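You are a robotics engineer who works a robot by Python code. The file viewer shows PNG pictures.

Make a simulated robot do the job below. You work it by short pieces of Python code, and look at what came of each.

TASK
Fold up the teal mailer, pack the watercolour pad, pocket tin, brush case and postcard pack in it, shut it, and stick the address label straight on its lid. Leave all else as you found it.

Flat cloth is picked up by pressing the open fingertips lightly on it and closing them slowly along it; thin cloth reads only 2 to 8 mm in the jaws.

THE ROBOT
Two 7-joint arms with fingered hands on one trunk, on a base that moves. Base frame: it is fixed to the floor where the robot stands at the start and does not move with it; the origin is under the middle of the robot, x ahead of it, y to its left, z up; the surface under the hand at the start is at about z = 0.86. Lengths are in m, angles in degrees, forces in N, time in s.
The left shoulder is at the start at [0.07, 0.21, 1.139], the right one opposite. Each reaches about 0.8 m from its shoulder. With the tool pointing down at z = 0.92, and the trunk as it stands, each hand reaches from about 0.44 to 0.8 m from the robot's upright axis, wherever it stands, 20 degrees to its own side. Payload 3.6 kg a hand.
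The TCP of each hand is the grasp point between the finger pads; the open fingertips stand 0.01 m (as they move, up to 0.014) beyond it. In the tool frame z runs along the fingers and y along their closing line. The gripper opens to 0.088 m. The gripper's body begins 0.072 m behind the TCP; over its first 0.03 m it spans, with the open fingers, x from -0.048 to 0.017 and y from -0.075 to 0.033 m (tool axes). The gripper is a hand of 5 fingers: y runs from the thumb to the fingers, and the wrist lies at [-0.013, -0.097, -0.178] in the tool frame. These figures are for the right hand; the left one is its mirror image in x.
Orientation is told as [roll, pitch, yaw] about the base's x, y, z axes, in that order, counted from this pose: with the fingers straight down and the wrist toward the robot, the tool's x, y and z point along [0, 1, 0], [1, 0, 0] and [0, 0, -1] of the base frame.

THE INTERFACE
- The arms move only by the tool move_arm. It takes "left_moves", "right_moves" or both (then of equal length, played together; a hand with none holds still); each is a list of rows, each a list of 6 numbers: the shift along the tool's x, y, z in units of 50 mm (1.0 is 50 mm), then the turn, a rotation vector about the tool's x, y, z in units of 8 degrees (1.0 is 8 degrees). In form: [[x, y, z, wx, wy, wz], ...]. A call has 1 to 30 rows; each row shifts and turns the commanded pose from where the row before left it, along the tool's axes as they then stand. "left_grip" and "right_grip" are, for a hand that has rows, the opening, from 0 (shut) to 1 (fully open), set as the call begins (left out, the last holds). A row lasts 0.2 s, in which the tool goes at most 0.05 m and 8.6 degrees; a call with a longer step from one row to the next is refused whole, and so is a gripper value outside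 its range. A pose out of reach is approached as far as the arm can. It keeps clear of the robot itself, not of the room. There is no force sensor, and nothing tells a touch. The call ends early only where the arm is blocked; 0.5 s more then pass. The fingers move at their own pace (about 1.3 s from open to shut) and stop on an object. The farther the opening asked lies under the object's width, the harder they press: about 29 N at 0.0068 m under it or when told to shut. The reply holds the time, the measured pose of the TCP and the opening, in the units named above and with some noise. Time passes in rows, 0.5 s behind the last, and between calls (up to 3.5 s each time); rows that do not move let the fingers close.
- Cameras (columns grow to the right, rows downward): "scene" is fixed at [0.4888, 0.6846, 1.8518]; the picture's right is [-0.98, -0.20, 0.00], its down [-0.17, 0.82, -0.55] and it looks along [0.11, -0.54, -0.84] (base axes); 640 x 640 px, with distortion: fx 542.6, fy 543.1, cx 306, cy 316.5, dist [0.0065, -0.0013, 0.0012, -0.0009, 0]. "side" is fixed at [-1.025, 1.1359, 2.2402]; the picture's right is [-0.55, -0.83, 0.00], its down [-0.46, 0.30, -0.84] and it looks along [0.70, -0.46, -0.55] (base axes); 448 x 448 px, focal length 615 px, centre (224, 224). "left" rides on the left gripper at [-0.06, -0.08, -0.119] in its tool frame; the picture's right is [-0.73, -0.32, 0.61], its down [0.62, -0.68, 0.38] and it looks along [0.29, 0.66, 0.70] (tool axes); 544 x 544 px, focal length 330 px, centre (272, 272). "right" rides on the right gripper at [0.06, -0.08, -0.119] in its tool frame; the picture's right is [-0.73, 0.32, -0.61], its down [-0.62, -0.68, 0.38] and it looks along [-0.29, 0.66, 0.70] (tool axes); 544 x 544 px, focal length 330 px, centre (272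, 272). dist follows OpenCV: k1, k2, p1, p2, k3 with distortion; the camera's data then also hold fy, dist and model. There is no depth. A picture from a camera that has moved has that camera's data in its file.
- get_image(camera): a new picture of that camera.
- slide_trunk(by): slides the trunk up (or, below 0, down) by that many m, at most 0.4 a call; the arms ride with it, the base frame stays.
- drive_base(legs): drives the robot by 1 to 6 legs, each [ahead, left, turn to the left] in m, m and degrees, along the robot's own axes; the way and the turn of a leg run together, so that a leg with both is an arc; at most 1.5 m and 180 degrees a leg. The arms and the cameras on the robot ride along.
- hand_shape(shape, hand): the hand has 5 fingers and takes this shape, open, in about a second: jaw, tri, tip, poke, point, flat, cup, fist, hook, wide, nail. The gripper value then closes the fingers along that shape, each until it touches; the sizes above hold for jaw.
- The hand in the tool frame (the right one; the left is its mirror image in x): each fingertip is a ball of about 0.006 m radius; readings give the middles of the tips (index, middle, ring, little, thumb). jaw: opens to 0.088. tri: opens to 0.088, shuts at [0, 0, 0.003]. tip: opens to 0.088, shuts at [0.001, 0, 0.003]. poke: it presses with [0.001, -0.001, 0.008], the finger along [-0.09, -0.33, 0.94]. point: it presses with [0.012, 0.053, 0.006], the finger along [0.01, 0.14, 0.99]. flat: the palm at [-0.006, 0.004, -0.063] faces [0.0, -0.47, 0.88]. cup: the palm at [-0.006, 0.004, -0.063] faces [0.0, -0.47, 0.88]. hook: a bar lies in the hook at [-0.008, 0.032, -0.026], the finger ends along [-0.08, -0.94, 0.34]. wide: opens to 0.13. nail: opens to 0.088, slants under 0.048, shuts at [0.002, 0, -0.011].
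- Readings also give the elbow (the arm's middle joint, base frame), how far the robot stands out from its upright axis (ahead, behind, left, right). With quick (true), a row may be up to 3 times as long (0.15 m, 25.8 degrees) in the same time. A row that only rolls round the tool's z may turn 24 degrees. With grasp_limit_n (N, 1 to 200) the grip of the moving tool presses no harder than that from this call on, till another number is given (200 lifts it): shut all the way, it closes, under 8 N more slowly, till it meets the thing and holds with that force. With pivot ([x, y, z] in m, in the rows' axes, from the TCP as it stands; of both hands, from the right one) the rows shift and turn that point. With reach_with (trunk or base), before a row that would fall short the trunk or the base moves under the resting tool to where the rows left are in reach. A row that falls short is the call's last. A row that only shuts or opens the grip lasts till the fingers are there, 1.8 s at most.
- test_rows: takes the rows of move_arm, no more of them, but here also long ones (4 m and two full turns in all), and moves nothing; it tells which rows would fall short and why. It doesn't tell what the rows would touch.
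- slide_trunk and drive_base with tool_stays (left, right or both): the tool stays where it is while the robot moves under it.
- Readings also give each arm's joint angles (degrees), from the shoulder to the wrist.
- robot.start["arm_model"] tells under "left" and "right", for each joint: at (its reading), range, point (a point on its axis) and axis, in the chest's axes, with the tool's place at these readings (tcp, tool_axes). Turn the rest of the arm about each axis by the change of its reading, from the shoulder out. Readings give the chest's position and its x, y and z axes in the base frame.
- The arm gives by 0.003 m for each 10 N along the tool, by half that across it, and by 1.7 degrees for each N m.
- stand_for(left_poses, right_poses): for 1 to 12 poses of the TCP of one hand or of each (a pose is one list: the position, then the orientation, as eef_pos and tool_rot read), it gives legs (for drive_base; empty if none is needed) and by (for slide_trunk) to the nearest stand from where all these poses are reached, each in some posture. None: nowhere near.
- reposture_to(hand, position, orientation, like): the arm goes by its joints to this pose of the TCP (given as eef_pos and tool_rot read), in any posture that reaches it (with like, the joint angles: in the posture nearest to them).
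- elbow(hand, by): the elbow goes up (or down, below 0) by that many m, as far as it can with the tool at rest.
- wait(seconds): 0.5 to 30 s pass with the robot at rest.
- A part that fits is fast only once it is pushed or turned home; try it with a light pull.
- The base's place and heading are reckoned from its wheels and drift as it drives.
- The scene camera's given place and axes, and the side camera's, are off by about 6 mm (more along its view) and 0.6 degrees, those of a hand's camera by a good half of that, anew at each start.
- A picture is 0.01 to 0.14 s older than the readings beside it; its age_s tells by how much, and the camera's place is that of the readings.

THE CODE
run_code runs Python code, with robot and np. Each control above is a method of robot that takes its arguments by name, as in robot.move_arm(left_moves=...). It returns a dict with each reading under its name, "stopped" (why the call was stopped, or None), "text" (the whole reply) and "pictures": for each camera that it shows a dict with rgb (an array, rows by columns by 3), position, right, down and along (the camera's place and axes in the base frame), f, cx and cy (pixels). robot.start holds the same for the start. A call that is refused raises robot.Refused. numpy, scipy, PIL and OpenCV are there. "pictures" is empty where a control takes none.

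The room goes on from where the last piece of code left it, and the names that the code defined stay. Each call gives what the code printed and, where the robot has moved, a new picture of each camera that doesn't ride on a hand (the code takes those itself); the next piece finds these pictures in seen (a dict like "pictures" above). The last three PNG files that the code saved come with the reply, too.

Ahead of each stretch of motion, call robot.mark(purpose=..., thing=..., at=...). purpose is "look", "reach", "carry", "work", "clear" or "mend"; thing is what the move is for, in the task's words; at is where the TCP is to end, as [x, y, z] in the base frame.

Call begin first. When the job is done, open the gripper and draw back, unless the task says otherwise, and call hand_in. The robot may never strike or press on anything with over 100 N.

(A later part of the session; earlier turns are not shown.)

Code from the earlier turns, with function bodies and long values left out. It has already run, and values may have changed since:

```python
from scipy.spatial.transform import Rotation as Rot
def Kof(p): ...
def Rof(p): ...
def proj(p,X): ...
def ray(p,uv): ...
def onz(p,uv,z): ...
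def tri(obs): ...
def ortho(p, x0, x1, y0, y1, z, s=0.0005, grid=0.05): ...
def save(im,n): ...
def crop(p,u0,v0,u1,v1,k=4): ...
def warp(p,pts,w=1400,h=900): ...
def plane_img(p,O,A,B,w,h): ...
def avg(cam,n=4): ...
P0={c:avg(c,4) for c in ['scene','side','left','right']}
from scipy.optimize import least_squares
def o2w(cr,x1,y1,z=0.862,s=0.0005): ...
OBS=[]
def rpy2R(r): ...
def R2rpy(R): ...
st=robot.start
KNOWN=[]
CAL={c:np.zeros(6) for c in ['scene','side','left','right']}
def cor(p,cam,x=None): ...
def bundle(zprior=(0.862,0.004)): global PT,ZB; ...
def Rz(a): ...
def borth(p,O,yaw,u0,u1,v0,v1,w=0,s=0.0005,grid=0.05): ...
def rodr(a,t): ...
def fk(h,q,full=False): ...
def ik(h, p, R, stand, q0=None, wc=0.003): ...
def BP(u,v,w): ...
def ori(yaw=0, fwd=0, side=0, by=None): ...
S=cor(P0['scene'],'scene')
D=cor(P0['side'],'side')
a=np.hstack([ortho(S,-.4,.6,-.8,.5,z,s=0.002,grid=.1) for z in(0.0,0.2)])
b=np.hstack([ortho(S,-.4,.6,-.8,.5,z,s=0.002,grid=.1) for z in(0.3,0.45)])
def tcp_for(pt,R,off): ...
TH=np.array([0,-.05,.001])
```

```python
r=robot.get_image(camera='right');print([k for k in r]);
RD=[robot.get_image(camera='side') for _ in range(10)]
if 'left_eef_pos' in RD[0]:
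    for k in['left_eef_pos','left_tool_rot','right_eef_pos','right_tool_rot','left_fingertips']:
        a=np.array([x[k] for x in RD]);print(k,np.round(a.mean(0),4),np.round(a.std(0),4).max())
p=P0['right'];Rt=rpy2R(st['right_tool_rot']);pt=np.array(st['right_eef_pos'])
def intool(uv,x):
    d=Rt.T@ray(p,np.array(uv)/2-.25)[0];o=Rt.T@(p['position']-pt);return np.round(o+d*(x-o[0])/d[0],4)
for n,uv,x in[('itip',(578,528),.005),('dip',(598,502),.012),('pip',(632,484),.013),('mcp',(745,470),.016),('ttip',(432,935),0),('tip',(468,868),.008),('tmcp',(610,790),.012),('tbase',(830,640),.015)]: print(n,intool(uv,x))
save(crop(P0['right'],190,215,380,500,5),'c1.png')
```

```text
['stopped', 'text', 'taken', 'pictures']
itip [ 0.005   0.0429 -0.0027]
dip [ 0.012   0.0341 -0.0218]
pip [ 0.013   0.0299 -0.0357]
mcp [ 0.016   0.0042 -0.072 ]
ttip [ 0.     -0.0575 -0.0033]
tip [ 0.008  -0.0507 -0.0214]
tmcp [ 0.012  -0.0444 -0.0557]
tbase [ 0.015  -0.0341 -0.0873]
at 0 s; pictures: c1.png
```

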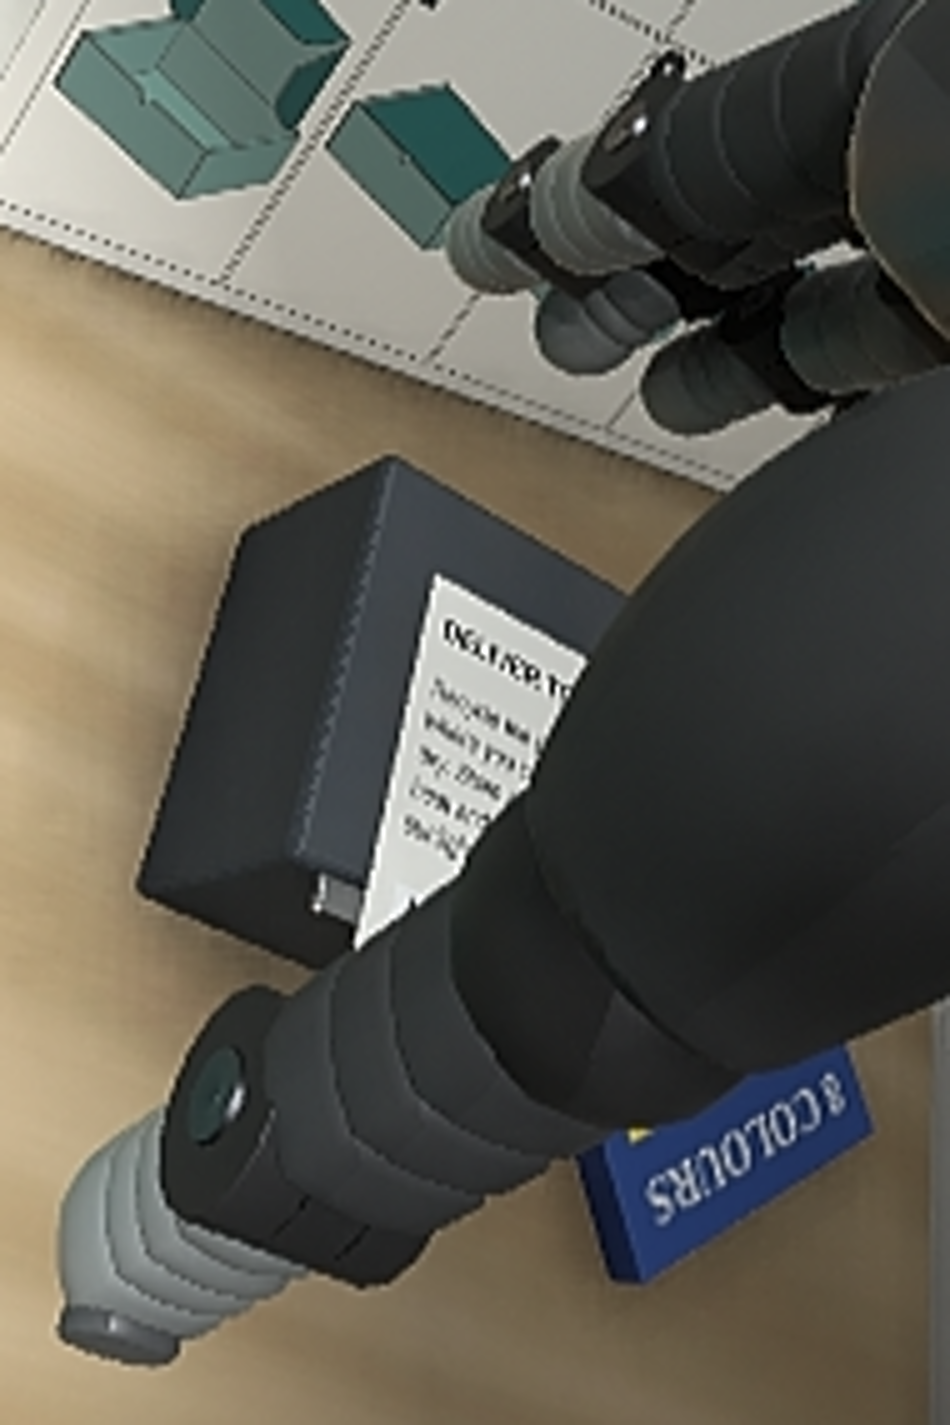

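```python
MT={}
for h in('left','right'):
    p=P0[h];Rt=rpy2R(st[h+'_tool_rot']);pt=np.array(st[h+'_eef_pos'])
    MT[h]=(Rt.T@(p['position']-pt),Rof(p)@Rt);print(np.round(MT[h][0],4),np.round(MT[h][1],4))
save(np.hstack([crop(P0['left'],195,235,285,315,7),crop(P0['right'],260,235,350,315,7)]),'c1.png')
save(np.hstack([crop(P0['left'],285,410,365,490,8),crop(P0['right'],180,420,260,500,8)]),'c2.png')
```

```text
[-0.0602 -0.0787 -0.1185] [[-0.728  -0.322   0.6053]
 [ 0.6218 -0.682   0.385 ]
 [ 0.2889  0.6566  0.6968]]
[ 0.0607 -0.0799 -0.1194] [[-0.7258  0.3219 -0.6079]
 [-0.623  -0.6822  0.3825]
 [-0.2916  0.6564  0.6959]]
at 0 s; pictures: c1.png, c2.png
```

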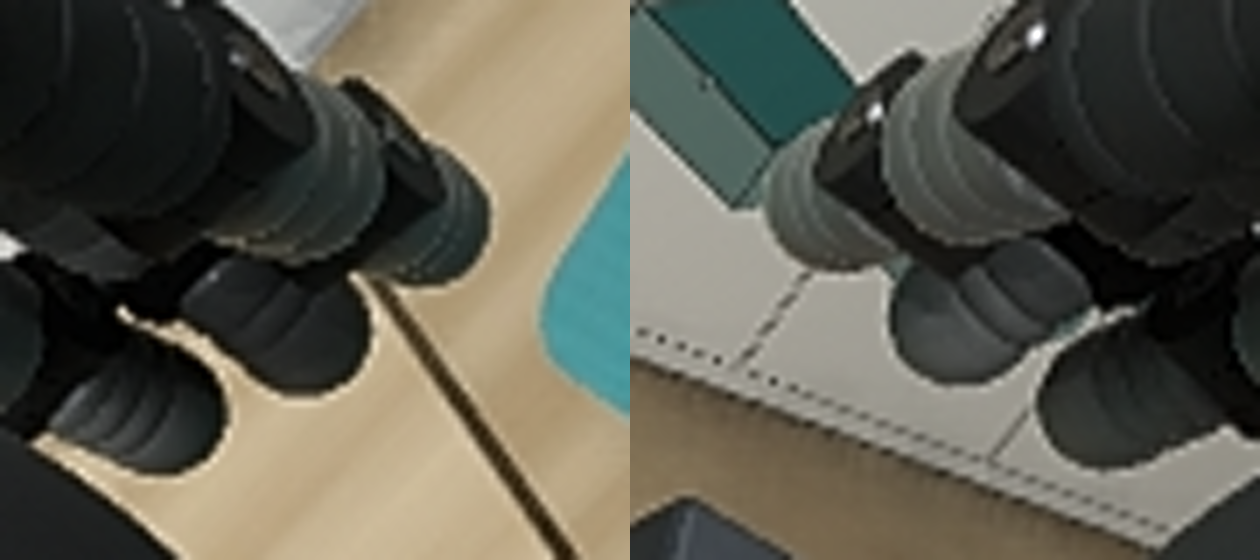

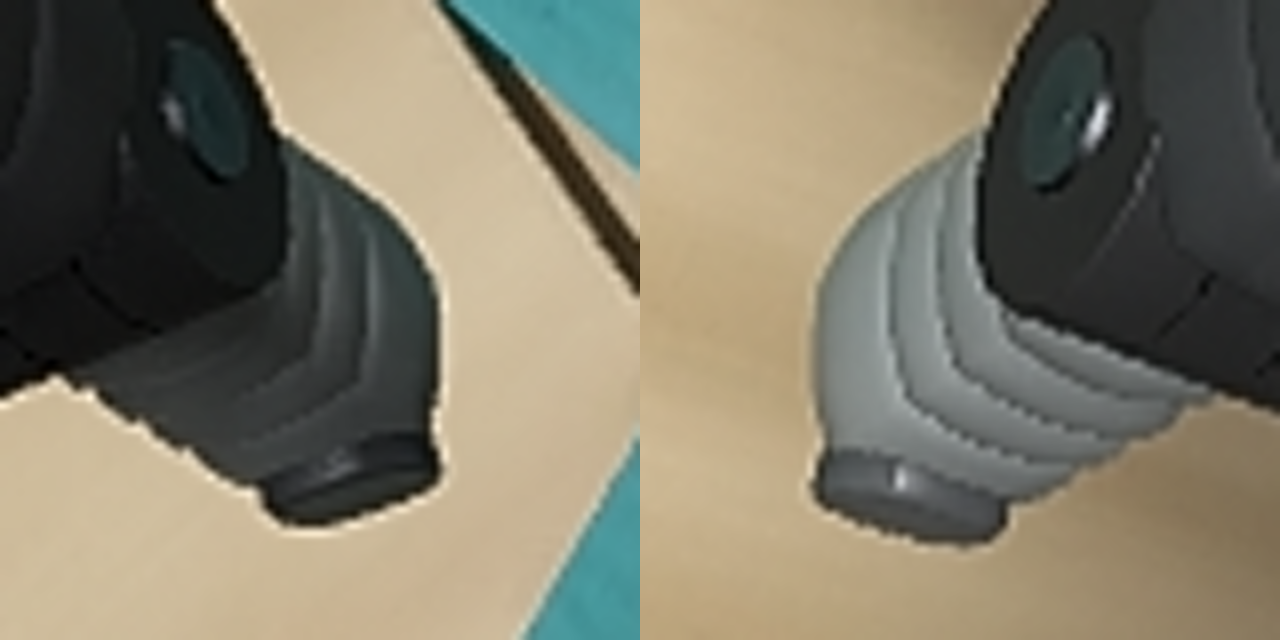

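```python
Rm=(MT['right'][1]+MT['left'][1]*np.array([[1,-1,-1],[-1,1,1],[-1,1,1]]))/2
MT={'right':(np.array([.0603,-.0797,-.119]),Rm),'left':(np.array([-.0603,-.0797,-.119]),Rm*np.array([[1,-1,-1],[-1,1,1],[-1,1,1]]))}
def toolcam(h):
    return dict(position=MT[h][0],right=MT[h][1][0],down=MT[h][1][1],along=MT[h][1][2],f=329.9,cx=272.,cy=272.)
TC={h:toolcam(h) for h in MT}
tips=np.array([[.005,.049,.002],[-.009,.05,.003],[-.023,.05,0],[0,-.05,.001]])
FT=[]
for W,uv in zip(tips,[(289.7,263.6),(307.1,280),(328.1,292.1),(216.9,463.8)]): FT.append((TC['right'],'right',W,np.array(uv)))
for W,uv in zip(tips*[-1,1,1],[(255,265.7),(238.3,281.4),(217.9,292.9),(324.4,452.5)]): FT.append((TC['left'],'left',W,np.array(uv)))
def bundle(zprior=(0.862,0.004),ftsig=3.0):
    global PT,ZB
    names=sorted({o[2] for o in OBS}); cams=list(CAL)
    X0=[]
    for n in names:
        ob=[(cor(o[0],o[1]),o[3]) for o in OBS if o[2]==n]
        X0.append(tri(ob)[0] if n[0]=='x' else onz(ob[0][0],ob[0][1],0.862))
    x0=np.r_[np.concatenate([CAL[c] for c in cams]),0.862,np.ravel(X0)]
    def res(x):
        C={c:x[6*i:6*i+6] for i,c in enumerate(cams)};z=x[24];X=x[25:].reshape(-1,3);r=[]
        cache={}
        def g(p,c):
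            if id(p) not in cache: cache[id(p)]=cor(p,c,C[c])
            return cache[id(p)]
        for p,c,n,uv in OBS: r+=list((proj(g(p,c),X[names.index(n)])-uv)/0.6)
        for p,c,W,uv in KNOWN: r+=list((proj(g(p,c),W)-uv)/0.7)
        for p,c,W,uv in FT: r+=list((proj(g(p,c),W)-uv)/ftsig)
        for i,n in enumerate(names):
            if n[0]!='x': r.append((X[i,2]-z)/0.0005)
        for c in cams:
            k=1 if c in('scene','side') else .6
            r+=list(C[c][:3]/(np.array([.005,.005,.009])*k))+list(C[c][3:]/np.radians(.5*k))
        r.append((z-zprior[0])/zprior[1])
        return np.array(r)
    s=least_squares(res,x0,loss='soft_l1',x_scale=0.005)
    for i,c in enumerate(cams): CAL[c]=s.x[6*i:6*i+6]
    ZB=s.x[24];PT={n:s.x[25+3*i:28+3*i] for i,n in enumerate(names)}
    print('rms',np.sqrt(np.mean(s.fun**2)),'z',ZB)
    for c in cams: print(c,np.round(CAL[c][:3]*1000,1),np.round(np.degrees(CAL[c][3:]),2))
    print([np.round(proj(cor(p,c),W)-uv,1).tolist() for p,c,W,uv in FT+KNOWN])
bundle()
d=(PT['slitL']-PT['slitR'])+(PT['lidL']-PT['lidR'])+(PT['inLf']-PT['inRf'])+(PT['inLn']-PT['inRn'])
BY=np.degrees(np.arctan2(-d[0],d[1]));BO=(PT['inLf']+PT['inRf']+PT['inLn']+PT['inRn'])/4
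print(BY,BO,np.linalg.norm(PT['inLf']-PT['inRf']))

from scipy.spatial.transform import Slerp
CMD={h:(np.array(st[h+'_eef_pos']),rpy2R(st[h+'_tool_rot'])) for h in('left','right')}
LAST=st
def meas(h,r=None):
    r=LAST if r is None else r
    return np.array(r[h+'_eef_pos']),rpy2R(r[h+'_tool_rot'])
def resync(h=None):
    for k in(['left','right'] if h is None else [h]): CMD[k]=meas(k)
def seg_n(a,b,step,rot):
    return max(np.linalg.norm(b[0]-a[0])/step,np.degrees(Rot.from_matrix(a[1].T@b[1]).magnitude())/rot)
def sample(h,wps,step=0.04,rot=8.0,n=None,start=None):
    # wps: list of (p,R) or (p,R,step); even sampling along the polyline by time
    pts=[start or CMD[h]]+[(np.array(w[0],float),w[1]) for w in wps]
    L=[max(seg_n(pts[i],pts[i+1],wps[i][2] if len(wps[i])>2 else step,rot),1e-6) for i in range(len(wps))]
    T=np.r_[0,np.cumsum(L)];N=n or max(1,int(np.ceil(T[-1]-1e-6)))
    sl=Slerp(T,Rot.from_matrix([p[1] for p in pts]));Ps=np.array([p[0] for p in pts])
    ts=np.clip(np.linspace(0,T[-1],N+1)[1:],0,T[-1])
    return [(np.array([np.interp(t,T,Ps[:,k]) for k in range(3)]),sl(t).as_matrix()) for t in ts]
def rows_of(start,poses):
    p,R=start;rows=[]
    for q,Q in poses:
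        rows.append([float(x) for x in np.r_[R.T@(q-p)/0.05,np.degrees(Rot.from_matrix(R.T@Q).as_rotvec())/8]]);p,R=q,Q
    return rows
def both(L,R_):
    n=max(len(L or []),len(R_ or []))
    return (L+[L[-1]]*(n-len(L)) if L else None),(R_+[R_[-1]]*(n-len(R_)) if R_ else None),n
def test(left=None,right=None):
    L,R_,n=both(left,right);k=max(1,int(np.ceil(n/30)));idx=sorted(set(list(range(k-1,n,k))+[n-1]));kw={}
    if L: kw['left_moves']=rows_of(CMD['left'],[L[i] for i in idx])
    if R_: kw['right_moves']=rows_of(CMD['right'],[R_[i] for i in idx])
    print(robot.test_rows(**kw)['text'])
def toB(p): return Rz(BY).T@(np.array(p)-BO)
def show(hs=('left','right')):
    for h in hs:
        p,R=meas(h);c,C=CMD[h]
        print(h,'B',np.round(toB(p)*1000,1),'err mm',np.round(Rz(BY).T@(p-c)*1000,1),'deg',np.round(np.degrees(Rot.from_matrix(R@C.T).as_rotvec()),1),'w',LAST[h+'_width'],'q',np.round(LAST[h+'_joint angles']).astype(int).tolist())
    print('t',LAST['time_s'],'chest',LAST['chest position'],'stopped',LAST['stopped'])
def tipsB(h):
    p,R=meas(h);return np.array([toB(p+R@np.array(t)) for t in LAST[h+'_fingertips']])
def go(left=None,right=None,lg=None,rg=None,quiet=False,**kw0):
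    global LAST
    L,R_,n=both(left,right)
    for i in range(0,n,30):
        kw=dict(kw0)
        if L:
            kw['left_moves']=rows_of(CMD['left'],L[i:i+30])
            if lg is not None: kw['left_grip']=lg
        if R_:
            kw['right_moves']=rows_of(CMD['right'],R_[i:i+30])
            if rg is not None: kw['right_grip']=rg
        LAST=robot.move_arm(**kw)
        if LAST['stopped']:
            print('STOPPED',LAST['stopped']);print(LAST['text'][:600])
            if L: resync('left')
            if R_: resync('right')
            show();return False
        if L: CMD['left']=L[i:i+30][-1]
        if R_: CMD['right']=R_[i:i+30][-1]
    if not quiet: show([h for h,x in(('left',L),('right',R_)) if x])
    return True
def mark(purpose,thing,at): robot.mark(purpose=purpose,thing=thing,at=[float(x) for x in at])
def pic(c,n=1): return cor(avg(c,n),c)
RLh=ori(-70,-5);RRf=ori(5,48)
pL=BP(.03,.08,.03);pR=tcp_for(BP(-.175,.01,-.01),RRf,TH)
L=sample('left',[(BP(.03,.1,.12),RLh),(pL,RLh)]);R_=sample('right',[(BP(-.16,-.06,.13),ori(5,35)),(pR,RRf)])
print(len(L),len(R_));test(L,R_)
```

```text
rms 0.4261395159545421 z 0.86064511687707
scene [-1.6 -1.8  1.1] [-0.08 -0.26 -0.51]
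side [-0.9  0.4 -0.9] [ 0.05 -0.35  0.3 ]
left [-0.5 -3.2 -2.6] [0.09 0.57 0.13]
right [-0.6 -2.2  8. ] [ 0.06 -0.02  0.16]
[[-1.1, -0.2], [-1.0, -1.1], [-0.9, 0.2], [0.7, 0.7], [0.1, 0.3], [0.2, -0.8], [0.6, 0.5], [-2.0, -2.0], [-0.1, -0.5], [0.4, 0.7]]
23.414819445335016 [0.49424343 0.10870692 0.86065712] 0.5382084758334184
9 11
right hand would fall short: row 5, 6, 7, 8, 9, 10, 11 (row 5: joint 4 at its end (1 is at the shoulder); short by 0.028 m and 4.0 degrees; another posture of the arm reaches the last pose; with reach_with the robot looks for a place from which the rows are in reach)
left fingertips at the last pose, as now bent (base frame): [[0.518, 0.154, 0.885], [0.529, 0.163, 0.884], [0.539, 0.173, 0.887], [0.548, 0.182, 0.903], [0.454, 0.229, 0.894]]
right fingertips at the last pose, as now bent (base frame): [[0.386, 0.086, 0.925], [0.393, 0.074, 0.925], [0.398, 0.06, 0.927], [0.393, 0.043, 0.936], [0.329, 0.049, 0.852]]
at 0 s; pictures: scene, side
```

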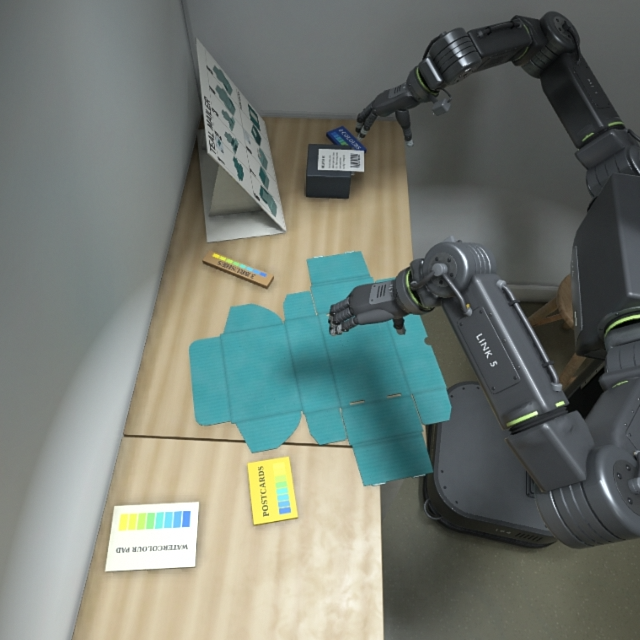

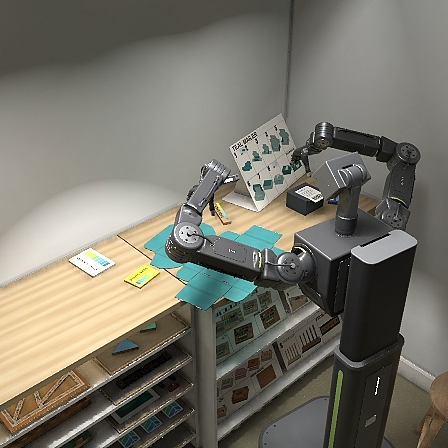

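```python
HT=0.076
def wall_thumb(th,f,v=0.01,yw=5,r=0.06):
    # thumb centre for the front wall at angle th, tool tilted forward by f
    t=np.radians(th);F=np.radians(f)
    d=np.array([-np.cos(t),np.sin(t)]);n=np.array([-np.sin(t),-np.cos(t)]);c=np.array([-.072,-.0008])
    z=np.array([np.sin(F),-np.cos(F)]);y=np.array([np.cos(F),np.sin(F)])
    if th+f<90: q=c+HT*d+0.016*z-0.008*y
    else: q=c+r*d+0.0075*n
    R=ori(yw,f);return tcp_for(BP(q[0],v,q[1]),R,TH),R
dz=np.array([0,0,-.1])
for th in (0,15,30,42,60,90,120): print(th,np.round(toB(wall_thumb(th,48)[0]+ori(5,48)@TH)*1000))
L=sample('left',[(BP(.03,.1,.12)+dz,RLh),(pL+dz,RLh)])
R_=sample('right',[(BP(-.11,-.04,.11)+dz,ori(5,35)),(pR+dz,RRf)]+[(wall_thumb(t,f)[0]+dz,wall_thumb(t,f)[1]) for t,f in[(0,48),(45,45),(90,20),(125,5)]])
print(len(L),len(R_));test(L,R_)
```

```text
0 [-141.   10.  -17.]
15 [-139.   10.    2.]
30 [-131.   10.   21.]
42 [-122.   10.   34.]
60 [-108.   10.   47.]
90 [-79.  10.  59.]
120 [-48.  10.  55.]
10 20
every row is in reach
left fingertips at the last pose, as now bent (base frame): [[0.518, 0.154, 0.785], [0.529, 0.163, 0.784], [0.539, 0.173, 0.787], [0.548, 0.182, 0.803], [0.454, 0.229, 0.794]]
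right fingertips at the last pose, as now bent (base frame): [[0.534, 0.153, 0.822], [0.542, 0.141, 0.821], [0.548, 0.128, 0.824], [0.551, 0.115, 0.84], [0.45, 0.101, 0.814]]
at 0 s; pictures: scene, side
```

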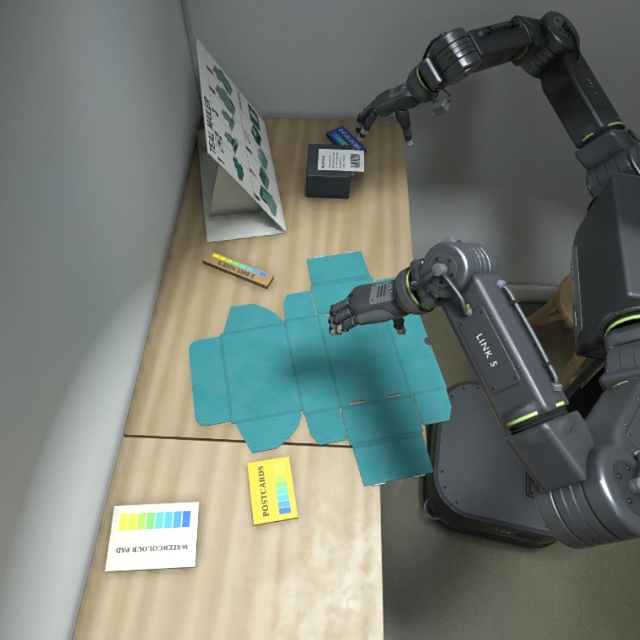

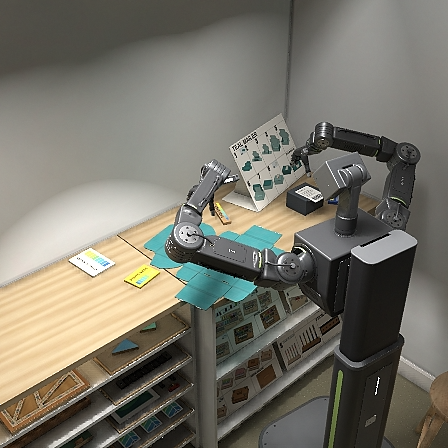

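```python
RLh=ori(-70,-5);pL=BP(.03,.095,.03)
RRf=ori(0,48);pR=tcp_for(BP(-.185,.022,.0),RRf,TH)
mark('reach','teal mailer',pR)
LAST=robot.slide_trunk(by=0.1,tool_stays='both');show();resync()
L=sample('left',[(BP(.03,.11,.12),ori(-60,-5)),(pL,RLh)],n=14)
R_=sample('right',[(BP(-.10,-.04,.12),ori(0,35)),(pR,RRf)],n=14)
go(L,R_,lg=0.0)
print(tipsB('left')*1000,tipsB('right')*1000)
P1={c:avg(c,2) for c in['left','right','scene']}
save(np.hstack([P1['left']['rgb'],P1['right']['rgb']]),'c1.png')
```

```text
left B [ 42.6 106.4 287.9] err mm [ 0.3  1.  -0.7] deg [0. 0. 0.] w 0.0875 q [122, 62, -109, 124, 74, -72, 64]
right B [-104.  -314.9  281.1] err mm [-0.3  0.  -0.2] deg [0. 0. 0.] w 0.0874 q [114, 59, -103, 116, 72, -72, 61]
t 2.4 chest [0.0022, 0.0007, 1.2376] stopped None
left B [ 28.4 109.8 128.1] err mm [-1.6 14.8 98.1] deg [-0.3 -0.3 11.5] w 0.0 q [103, 66, -118, 118, 73, -43, 24]
right B [-99.8 -76.6 143.8] err mm [ 52.5 -98.6 106. ] deg [-6.  17.1 -2.9] w 0.0876 q [118, 2, -146, 136, 7, -82, 150]
t 6.0 chest [0.0031, 0.0021, 1.24] stopped None
[[ 24.78760906 104.70113684 125.13536208]
 [ 37.63229267 114.93777557 126.20088081]
 [ 49.57731464 119.36756297 128.10965893]
 [ 61.26201684 123.83946252 137.85747144]
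 [ 28.97531766 110.69186504 127.47721439]] [[ -56.3464301   -73.78267778  166.23597639]
 [ -55.12045318  -87.7667206   166.02734469]
 [ -57.77616587 -101.48298137  168.77350206]
 [ -68.86813386 -115.47096806  180.51720141]
 [-142.76658693  -74.29893503  117.58682456]]
at 6 s; pictures: scene, side, c1.png
```

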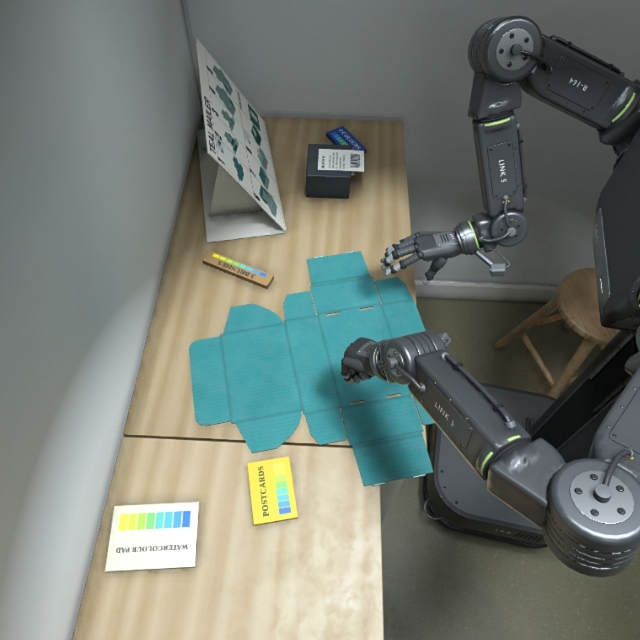

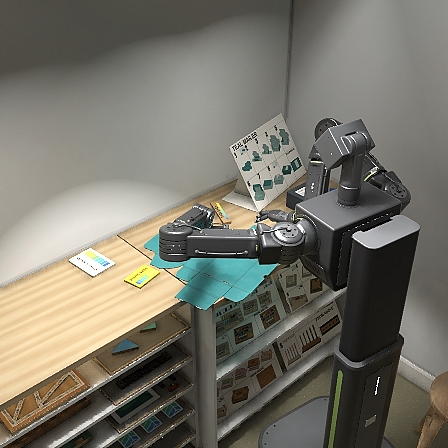

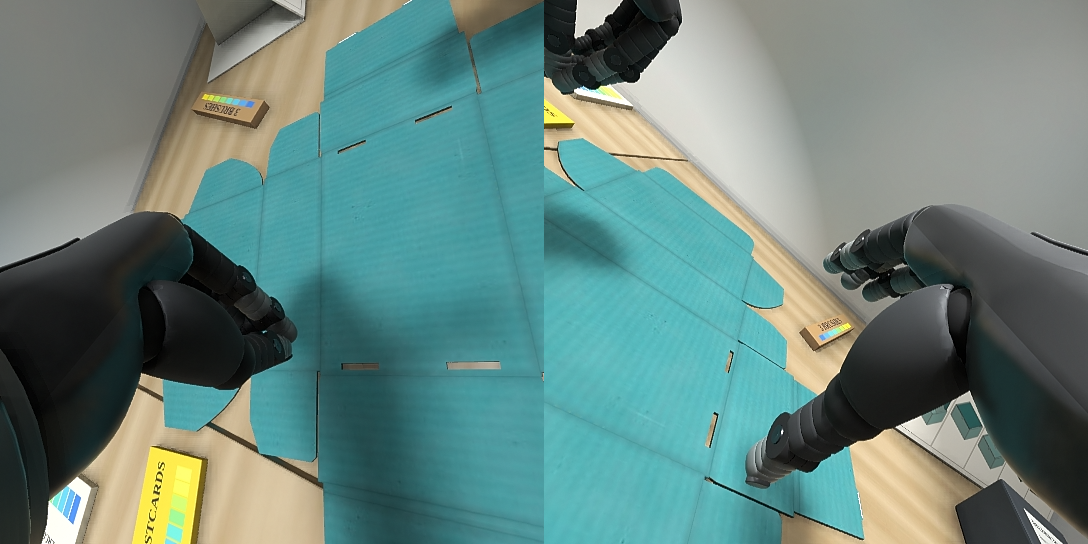

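```python
print(LAST['text']);print([k for k in LAST])
resync()
for c in('left','right','scene'):
    save(borth(cor(P1[c],c),BO,BY,-.16,.37,-.3,.3,s=0.0006),'o_%s.png'%c)
```

```text
time_s: 6.0
left_eef_pos: [0.4767, 0.2208, 0.9888]
left_tool_rot: [0.0, 4.6, -35.1]
left_width: 0.0
left_shape: jaw
left_fingertips: [[-0.0058, 0.0027, 0.0028], [0.0105, 0.0006, 0.0019], [0.023, 0.0029, -0.0002], [0.0353, 0.0044, -0.0101], [0.0009, -0.0004, 0.0007]]
left_joint angles: [102.8, 65.5, -118.0, 118.5, 73.3, -42.7, 24.4]
left_elbow: [0.2201, 0.4824, 1.261]
right_eef_pos: [0.4331, -0.0012, 1.0045]
right_tool_rot: [0.9, -29.9, 19.9]
right_width: 0.0876
right_shape: jaw
right_fingertips: [[0.0054, 0.0486, 0.0022], [-0.0085, 0.0503, 0.0032], [-0.0223, 0.0501, -0.0003], [-0.0367, 0.0471, -0.0158], [-0.0004, -0.0504, 0.0013]]
right_joint angles: [117.5, 1.9, -146.5, 136.4, 7.2, -81.7, 150.0]
right_elbow: [0.3525, -0.2038, 1.364]
right hand out of reach, approached as far as the arm can: row 9 (row 9: joint 3, 6 at its end (1 is at the shoulder); short by 0.004 m and 1.0 degrees)
left joints allow a turn about the tool's z of: [100.0, -130.0]
right joints allow a turn about the tool's z of: [0.0, -270.0]
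trunk travel left (down, up): [-0.775, 0.165]
robot x, y, heading: [0.0011, -0.0011, 0.1]
stands out: [0.527, 0.267, 0.553, 0.275]
chest position: [0.0031, 0.0021, 1.24]
chest axes: [[1.0, 0.0, -0.0026], [0.0, 1.0, -0.0013], [0.0026, 0.0013, 1.0]]
['stopped', 'text', 'time_s', 'left_eef_pos', 'left_tool_rot', 'left_width', 'left_shape', 'left_fingertips', 'left_joint angles', 'left_elbow', 'right_eef_pos', 'right_tool_rot', 'right_width', 'right_shape', 'right_fingertips', 'right_joint angles', 'right_elbow', 'right hand out of reach, approached as far as the arm can', "left joints allow a turn about the tool's z of", "right joints allow a turn about the tool's z of", 'trunk travel left (down, up)', 'robot x, y, heading', 'stands out', 'chest position', 'chest axes', 'pictures']
at 6 s; pictures: o_left.png, o_right.png, o_scene.png
```

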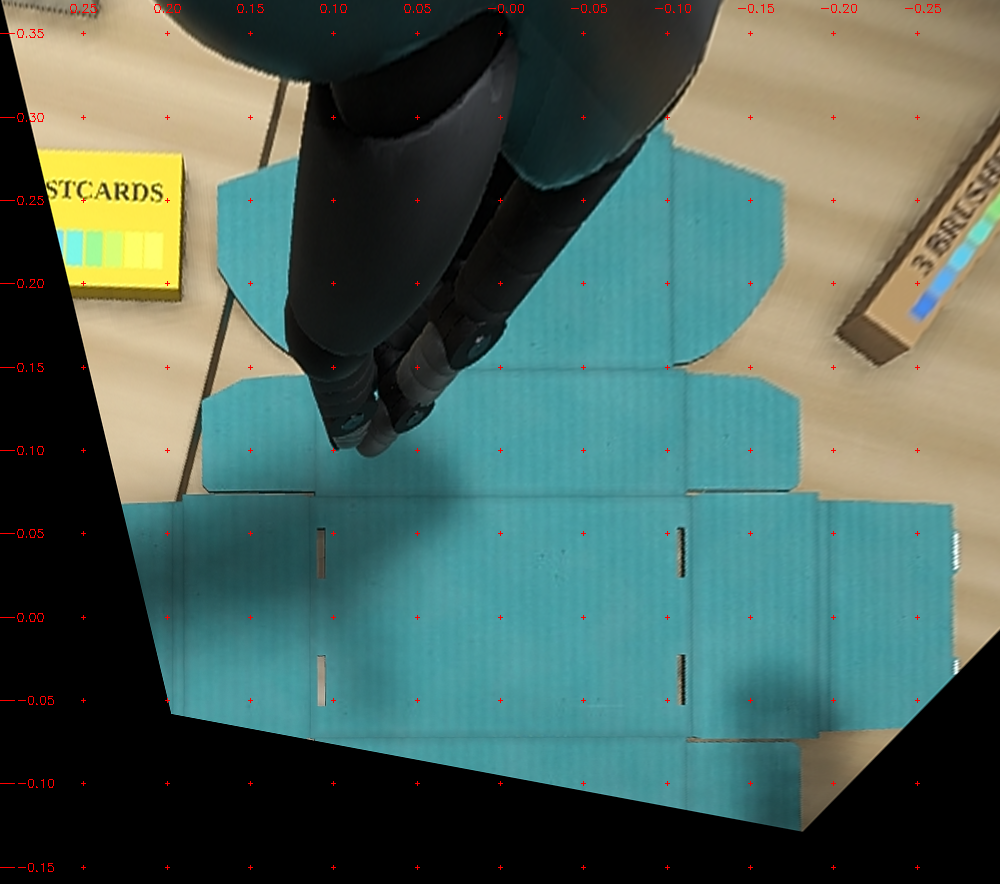

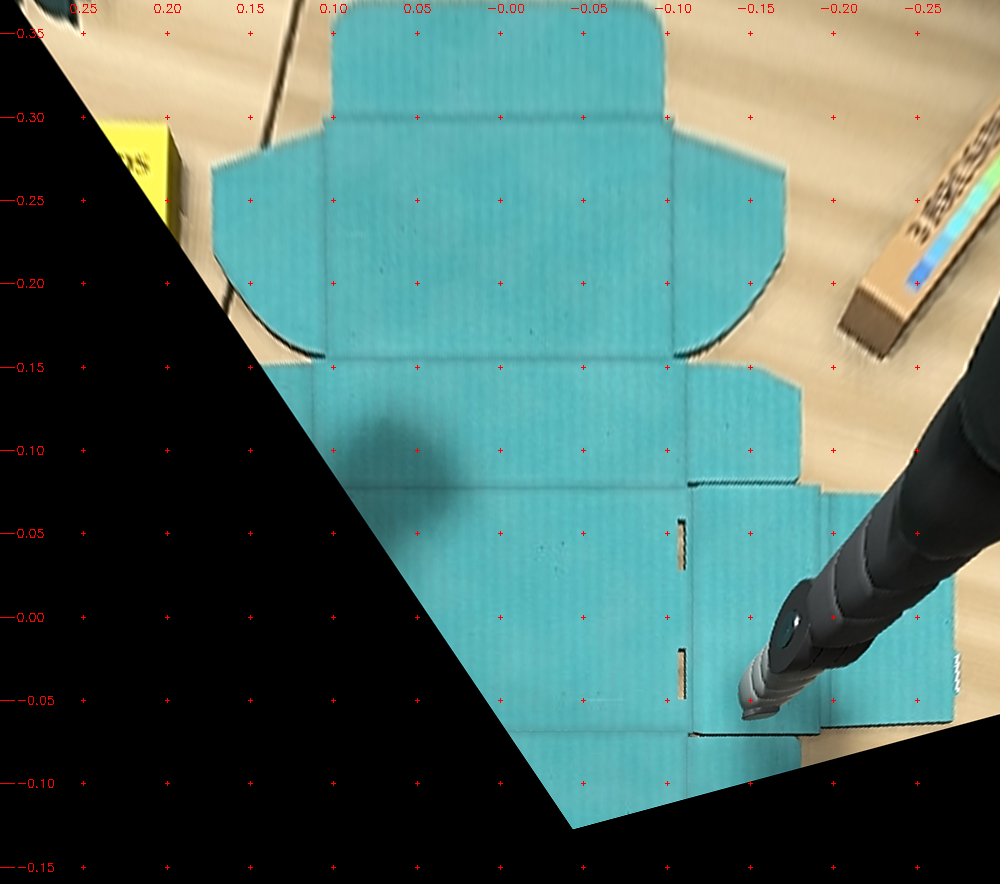

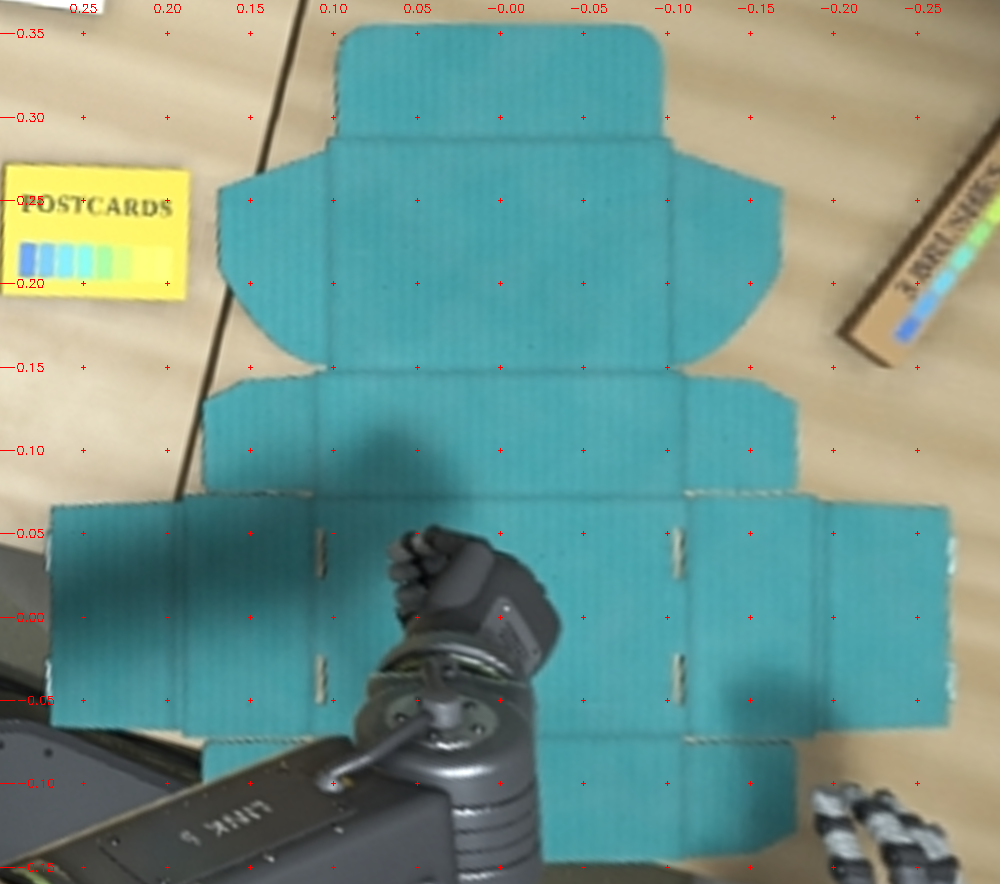

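```python
def addobs(p,cam,d,u1=.37,v1=.3,s=.0006):
    q=cor(p,cam)
    for k,c in d.items(): OBS.append((p,cam,k,proj(q,BP(u1-c[1]*s,v1-c[0]*s,0))))
addobs(P1['left'],'left',dict(RW1=(785,185),BLe1=(202,398),BLe2=(243,379),BRe1=(800,399),BRe2=(762,377),slitL=(316,494),slitR=(686,494),sl1=(321,553),sl2=(321,681),sr1=(681,552),sr2=(682,680),inRf=(953,504),LW1=(218,185),fslitR=(686,739),ofR=(818,492),onR=(819,739)))
addobs(P1['right'],'right',dict(lidL=(323,117),lidR=(672,117),RW1=(786,171),LW1=(212,166),BRe1=(801,387),BRe2=(762,367),slitR=(688,485),sr1=(682,545),sr2=(682,674),inRn=(953,722),ofR=(821,485),onR=(820,734),fslitR=(688,735)))
addobs(P1['scene'],'scene',dict(sr1=(678,553),sr2=(678,679),fslitR=(683,740),ofR=(814,493),onR=(813,738)))
def refit():
    global BY,BO
    bundle()
    d=(PT['slitL']-PT['slitR'])+(PT['lidL']-PT['lidR'])+(PT['inLf']-PT['inRf'])+(PT['inLn']-PT['inRn'])
    BY=np.degrees(np.arctan2(-d[0],d[1]));BO=(PT['inLf']+PT['inRf']+PT['inLn']+PT['inRn'])/4
    print(BY,BO,np.linalg.norm(PT['inLf']-PT['inRf']))
refit()
def go(left=None,right=None,lg=None,rg=None,quiet=False,**kw0):
    global LAST
    L,R_,n=both(left,right)
    for i in range(0,n,30):
        kw=dict(kw0)
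        if L:
            kw['left_moves']=rows_of(CMD['left'],L[i:i+30])
            if lg is not None: kw['left_grip']=lg
        if R_:
            kw['right_moves']=rows_of(CMD['right'],R_[i:i+30])
            if rg is not None: kw['right_grip']=rg
        LAST=robot.move_arm(**kw)
        extra=[k for k in LAST if k not in STD]
        if LAST['stopped'] or any('reach' in k or 'short' in k for k in extra):
            print('STOPPED',LAST['stopped'],{k:LAST[k] for k in extra})
            show()
            if L: resync('left')
            if R_: resync('right')
            return False
        if extra: print({k:LAST[k] for k in extra})
        if L: CMD['left']=L[i:i+30][-1]
        if R_: CMD['right']=R_[i:i+30][-1]
    if not quiet: show([h for h,x in(('left',L),('right',R_)) if x])
    return True
STD=set(k for k in LAST if 'out of reach' not in k)
def test(left=None,right=None,tips=False):
    L,R_,n=both(left,right);k=max(1,int(np.ceil(n/30)));idx=sorted(set(list(range(n-1,-1,-k))));kw={}
    if L: kw['left_moves']=rows_of(CMD['left'],[L[i] for i in idx])
    if R_: kw['right_moves']=rows_of(CMD['right'],[R_[i] for i in idx])
    t=robot.test_rows(**kw)['text'];ok='every row is in reach' in t
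    if not ok: print('\n'.join(l for l in t.split('\n') if 'fingertips' not in l))
    return ok
stand=(0.003,0.002,0,1.24)
p,R=meas('right')
for q0 in ([60,40,-90,120,0,-60,80],[10,20,-60,115,-40,-40,60]):
    q,e,mg,el=ik('right',p,R,stand,q0);print(np.round(q),e,mg,el+[0,0,1.24])
RRf=ori(0,48);pR=tcp_for(BP(-.185,.022,.0),RRf,TH)
q,e,mg,el=ik('right',pR,RRf,stand,q);print(np.round(q),e,mg,el+[0,0,1.24])
print(test(None,sample('right',[(pR,RRf)])))
```

```text
rms 0.5893393354452866 z 0.8636813275865941
scene [-6.5 -2.2  4.4] [-0.03  0.06 -0.5 ]
side [-1.  -1.   5.2] [ 0.04 -0.32  0.47]
left [-0.6 -3.8 -3.3] [0.16 0.62 0.33]
right [-0.7 -3.8  6.2] [-0.33 -0.1   0.23]
[[-0.6, 0.7], [-0.7, -0.5], [-0.8, 0.6], [2.7, -0.5], [-0.1, 1.8], [0.2, 0.7], [0.6, 2.0], [-1.8, -1.2], [-0.6, -0.2], [0.1, 0.7]]
23.19825644741237 [0.49306559 0.10859097 0.86364298] 0.5354383098344832
[  1.   6. -36. 136. -13. -68.  17.] 0.0001849740911238201 7.932456509567629 [ 0.09519775 -0.22788344  0.933903  ]
[ -2.   3. -34. 136. -12. -68.  12.] 0.000127379441273551 7.931998858009422 [ 0.08305833 -0.21043232  0.93252868]
[ -9.  18. -61. 117. -74. -42.  74.] 7.1738246054665974e-06 26.612364055003667 [ 0.03310241 -0.28331548  0.94282788]
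right hand would fall short: row 1, 2, 3, 4 (row 1: joint 3, 6 at its end (1 is at the shoulder); short by 0.038 m and 5.0 degrees; another posture of the arm reaches the last pose; with reach_with the robot looks for a place from which the rows are in reach)
False
at 6 s; pictures: scene, side
```

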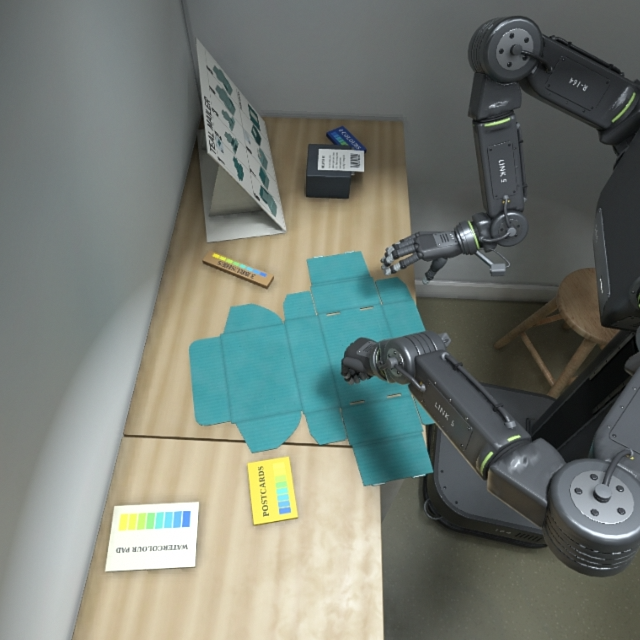

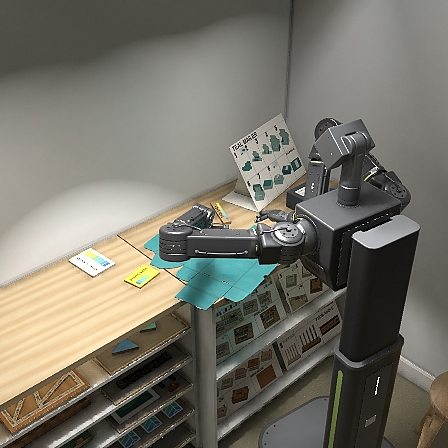

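```python
def swivel(h,p,R,q0,zs,stand):
    Rs=Rz(stand[2]);pc=Rs.T@(np.array(p)-np.array([stand[0],stand[1],stand[3]]));Rc=Rs.T@R;q=np.array(q0,float)
    for z in zs:
        def res(q):
            pp,RR,pts,_=fk(h,q,True);return np.r_[pp-pc,0.2*Rot.from_matrix(RR@Rc.T).as_rotvec(),.3*(pts[3][2]+stand[3]-z)]
        q=least_squares(res,q).x;print(z,np.round(q),np.round(fk(h,q,True)[2][3],2))
swivel('right',*meas('right'),LAST['right_joint angles'],[1.35,1.3,1.2,1.1,1.0],stand)
p2,R2=BP(-.11,-.05,.11),ori(20,30)
swivel('right',p2,R2,LAST['right_joint angles'],[1.3,1.2,1.1,1.0],stand)
for yw in(0,15):
    R=ori(yw,48);print(yw);swivel('right',tcp_for(BP(-.185,.022,.0),R,TH),R,[-9,18,-61,117,-74,-42,74],[.95,1.0,1.05,1.1,1.2],stand)
```

```text
1.35 [ 115.    5. -145.  136.    6.  -82.  146.] [ 0.35 -0.22  0.11]
1.3 [ 105.   17. -136.  136.    3.  -83.  130.] [ 0.36 -0.28  0.06]
1.2 [  84.   31. -116.  136.   -3.  -83.  105.] [ 0.34 -0.35 -0.04]
1.1 [ 58.  36. -90. 136.  -7. -81.  81.] [ 0.29 -0.37 -0.14]
1.0 [ 28.  30. -61. 136. -11. -76.  54.] [ 0.21 -0.34 -0.24]
1.3 [ 106.   18. -146.  133.  -21.  -63.  132.] [ 0.36 -0.29  0.06]
1.2 [  84.   37. -122.  133.  -15.  -55.  101.] [ 0.32 -0.37 -0.04]
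1.1 [ 54.  44. -90. 133.  -6. -50.  70.] [ 0.26 -0.4  -0.14]
1.0 [ 21.  35. -55. 133.   7. -50.  33.] [ 0.18 -0.37 -0.24]
0
0.95 [  5.  24. -76. 117. -70. -56.  80.] [ 0.1  -0.31 -0.29]
1.0 [  37.   22. -109.  117.  -57.  -84.   95.] [ 0.24 -0.3  -0.24]
1.05 [  54.   13. -127.  117.  -46.  -99.  107.] [ 0.3  -0.26 -0.19]
1.1 [  67.    2. -140.  117.  -32. -110.  121.] [ 0.34 -0.2  -0.14]
1.2 [  87.  -34. -162.  117.   13. -118.  167.] [ 0.31 -0.03 -0.04]
15
0.95 [ -8.  24. -57. 120. -60. -25.  65.] [ 0.04 -0.31 -0.29]
1.0 [ 31.  31. -98. 120. -61. -57.  93.] [ 0.21 -0.35 -0.24]
1.05 [  52.   24. -121.  120.  -55.  -75.  105.] [ 0.29 -0.31 -0.19]
1.1 [  66.   13. -138.  120.  -46.  -89.  117.] [ 0.34 -0.26 -0.14]
1.2 [  87.  -26. -165.  120.  -12. -113.  157.] [ 0.34 -0.07 -0.04]
at 6 s; pictures: none, as the robot has not moved
```

```python
RRf=ori(10,46);pA=tcp_for(BP(-.19,.02,.06),RRf,TH)
qa,e,mg,el=ik('right',pA,RRf,stand,[5,24,-70,118,-60,-45,70]);print(np.round(qa),e,mg,el)
qs=np.array(LAST['right_joint angles'])
for t in np.linspace(0,1,9):
    pp,RR,pts,_=fk('right',qs+(qa-qs)*t,True);o=np.array([stand[0],stand[1],stand[3]])
    print(np.round(toB(pp+o)*1000),np.round(toB(pp+o+RR@TH)*1000),np.round(toB(pp+o+RR@[0,.05,0])*1000),np.round(pts[3]+o,2))
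```

```text
[ -6.  22. -60. 131. -46. -40.  49.] 4.6115568089497605e-05 12.681085413858597 [ 0.05346524 -0.30404707 -0.29296166]
[-100.  -76.  142.] [-142.  -74.  116.] [-56. -78. 167.] [ 0.35 -0.2   1.36]
[-144.   25.  106.] [-189.   19.   86.] [-98.  31. 126.] [ 0.37 -0.21  1.29]
[-181.  106.  111.] [-225.   94.   90.] [-137.  118.  130.] [ 0.38 -0.22  1.21]
[-199.  159.  139.] [-240.  146.  114.] [-157.  172.  163.] [ 0.36 -0.23  1.13]
[-195.  179.  170.] [-234.  169.  140.] [-156.  190.  199.] [ 0.32 -0.25  1.06]
[-176.  169.  187.] [-212.  164.  153.] [-140.  175.  221.] [ 0.27 -0.26  1.01]
[-155.  135.  180.] [-188.  133.  143.] [-120.  137.  216.] [ 0.2  -0.27  0.97]
[-145.   84.  148.] [-177.   82.  109.] [-111.   86.  185.] [ 0.13 -0.29  0.95]
[-156.   26.   97.] [-190.   20.   60.] [-122.   32.  133.] [ 0.06 -0.3   0.95]
at 6 s; pictures: none, as the robot has not moved
```

```python
p,R=meas('right')
for yw,f,d in[(8,30,(0,0,0)),(8,30,(0,0,-.02)),(10,28,(.01,0,-.02)),(15,28,(.01,0.0,-.03))]:
    p2=p+Rz(BY)@np.array(d);R2=ori(yw,f);print(yw,f,d,test(None,sample('right',[(p2,R2)])))
    swivel('right',p2,R2,LAST['right_joint angles'],[1.3,1.2,1.1,.97],stand)
```

```text
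8 30 (0, 0, 0) True
1.3 [ 106.   24. -138.  136.   -7.  -70.  124.] [ 0.35 -0.32  0.06]
1.2 [  84.   38. -115.  136.   -6.  -67.   98.] [ 0.32 -0.38 -0.04]
1.1 [ 55.  42. -85. 136.  -3. -65.  72.] [ 0.27 -0.4  -0.14]
0.97 [ 15.  26. -44. 136.   2. -64.  30.] [ 0.16 -0.33 -0.27]
8 30 (0, 0, -0.02) True
1.3 [ 106.   19. -143.  134.  -10.  -71.  131.] [ 0.36 -0.3   0.06]
1.2 [  84.   36. -119.  134.  -10.  -67.  102.] [ 0.33 -0.37 -0.04]
1.1 [ 55.  42. -89. 134.  -8. -63.  76.] [ 0.27 -0.4  -0.14]
0.97 [ 13.  27. -45. 134.  -0. -60.  31.] [ 0.15 -0.33 -0.27]
10 28 (0.01, 0, -0.02) True
1.3 [ 106.   22. -140.  132.   -9.  -65.  127.] [ 0.35 -0.31  0.06]
1.2 [  84.   37. -116.  132.   -6.  -61.   98.] [ 0.32 -0.38 -0.04]
1.1 [ 55.  42. -86. 132.  -2. -60.  71.] [ 0.27 -0.39 -0.14]
0.97 [ 15.  26. -44. 132.   5. -61.  27.] [ 0.16 -0.32 -0.27]
15 28 (0.01, 0.0, -0.03) True
1.3 [ 106.   22. -143.  130.  -15.  -59.  129.] [ 0.35 -0.31  0.06]
1.2 [  84.   39. -118.  130.   -9.  -54.   98.] [ 0.32 -0.38 -0.04]
1.1 [ 54.  44. -86. 130.  -0. -52.  68.] [ 0.26 -0.4  -0.14]
0.97 [ 13.  26. -41. 130.  12. -56.  20.] [ 0.15 -0.33 -0.27]
at 6 s; pictures: scene, side
```

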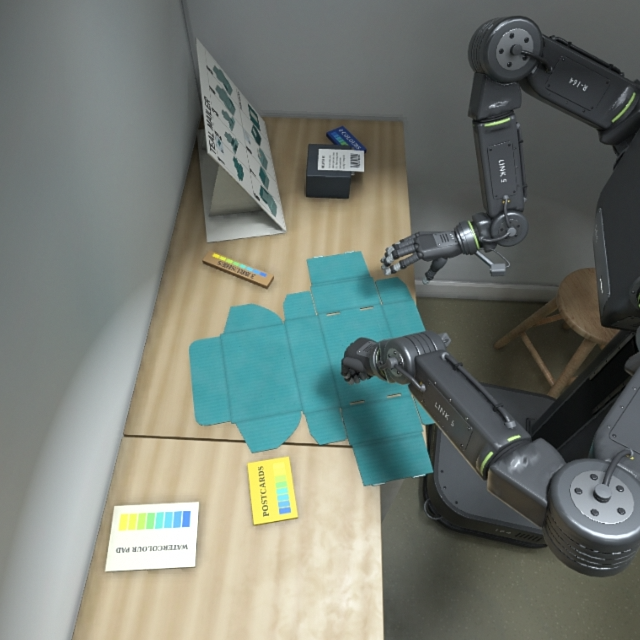

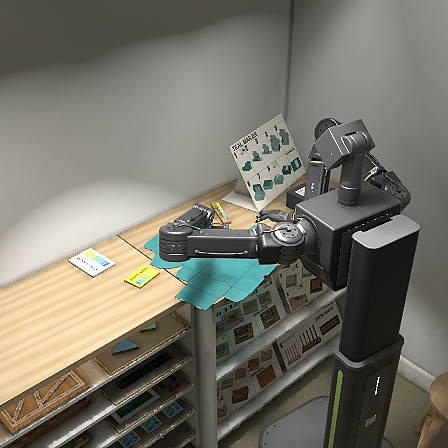

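```python
RLh=ori(-70,-5);pL=BP(.03,.095,.022)
L=sample('left',[(pL,RLh)],n=4)
R_=sample('right',[(meas('right')[0]+[0,0,-.02],ori(10,31))],n=4)
mark('reach','teal mailer',pR)
if test(L,R_) and go(L,R_):
    LAST=robot.elbow(hand='right',by=-0.36);show();print(LAST['right_elbow'])
    RRf=ori(5,48);pR=tcp_for(BP(-.18,.022,-.005),RRf,TH)
    R_=sample('right',[(tcp_for(BP(-.175,0,.04),ori(5,45),TH),ori(5,45)),(pR,RRf)]+[wall_thumb(t,f,.022,y) for t,f,y in[(0,48,5),(45,45,5),(90,20,0),(125,5,-5)]])
    print(test(None,R_))
```

```text
left B [29.1 95.  22.3] err mm [-0.9  0.   0.3] deg [-0.1  0.1 -0.1] w 0.0 q [91, 57, -122, 106, 74, -28, 10]
right B [-99.5 -79.4 120.5] err mm [-1.1 -2.1 -0.4] deg [-0.2  0.3  0. ] w 0.0876 q [110, 16, -147, 134, -13, -72, 136]
t 8.2 chest [0.004, 0.0019, 1.2376] stopped None
left B [29.4 93.3 21.8] err mm [-0.6 -1.7 -0.2] deg [-0.1  0.1 -0.1] w 0.0 q [91, 56, -124, 106, 74, -27, 11]
right B [-99.2 -79.1 120.5] err mm [-0.8 -1.8 -0.4] deg [-0.2  0.3  0. ] w 0.0876 q [17, 32, -50, 134, 0, -57, 37]
t 10.7 chest [0.0037, 0.0009, 1.2383] stopped None
[0.1666, -0.3546, 0.9875]
True
at 11 s; pictures: scene, side
```

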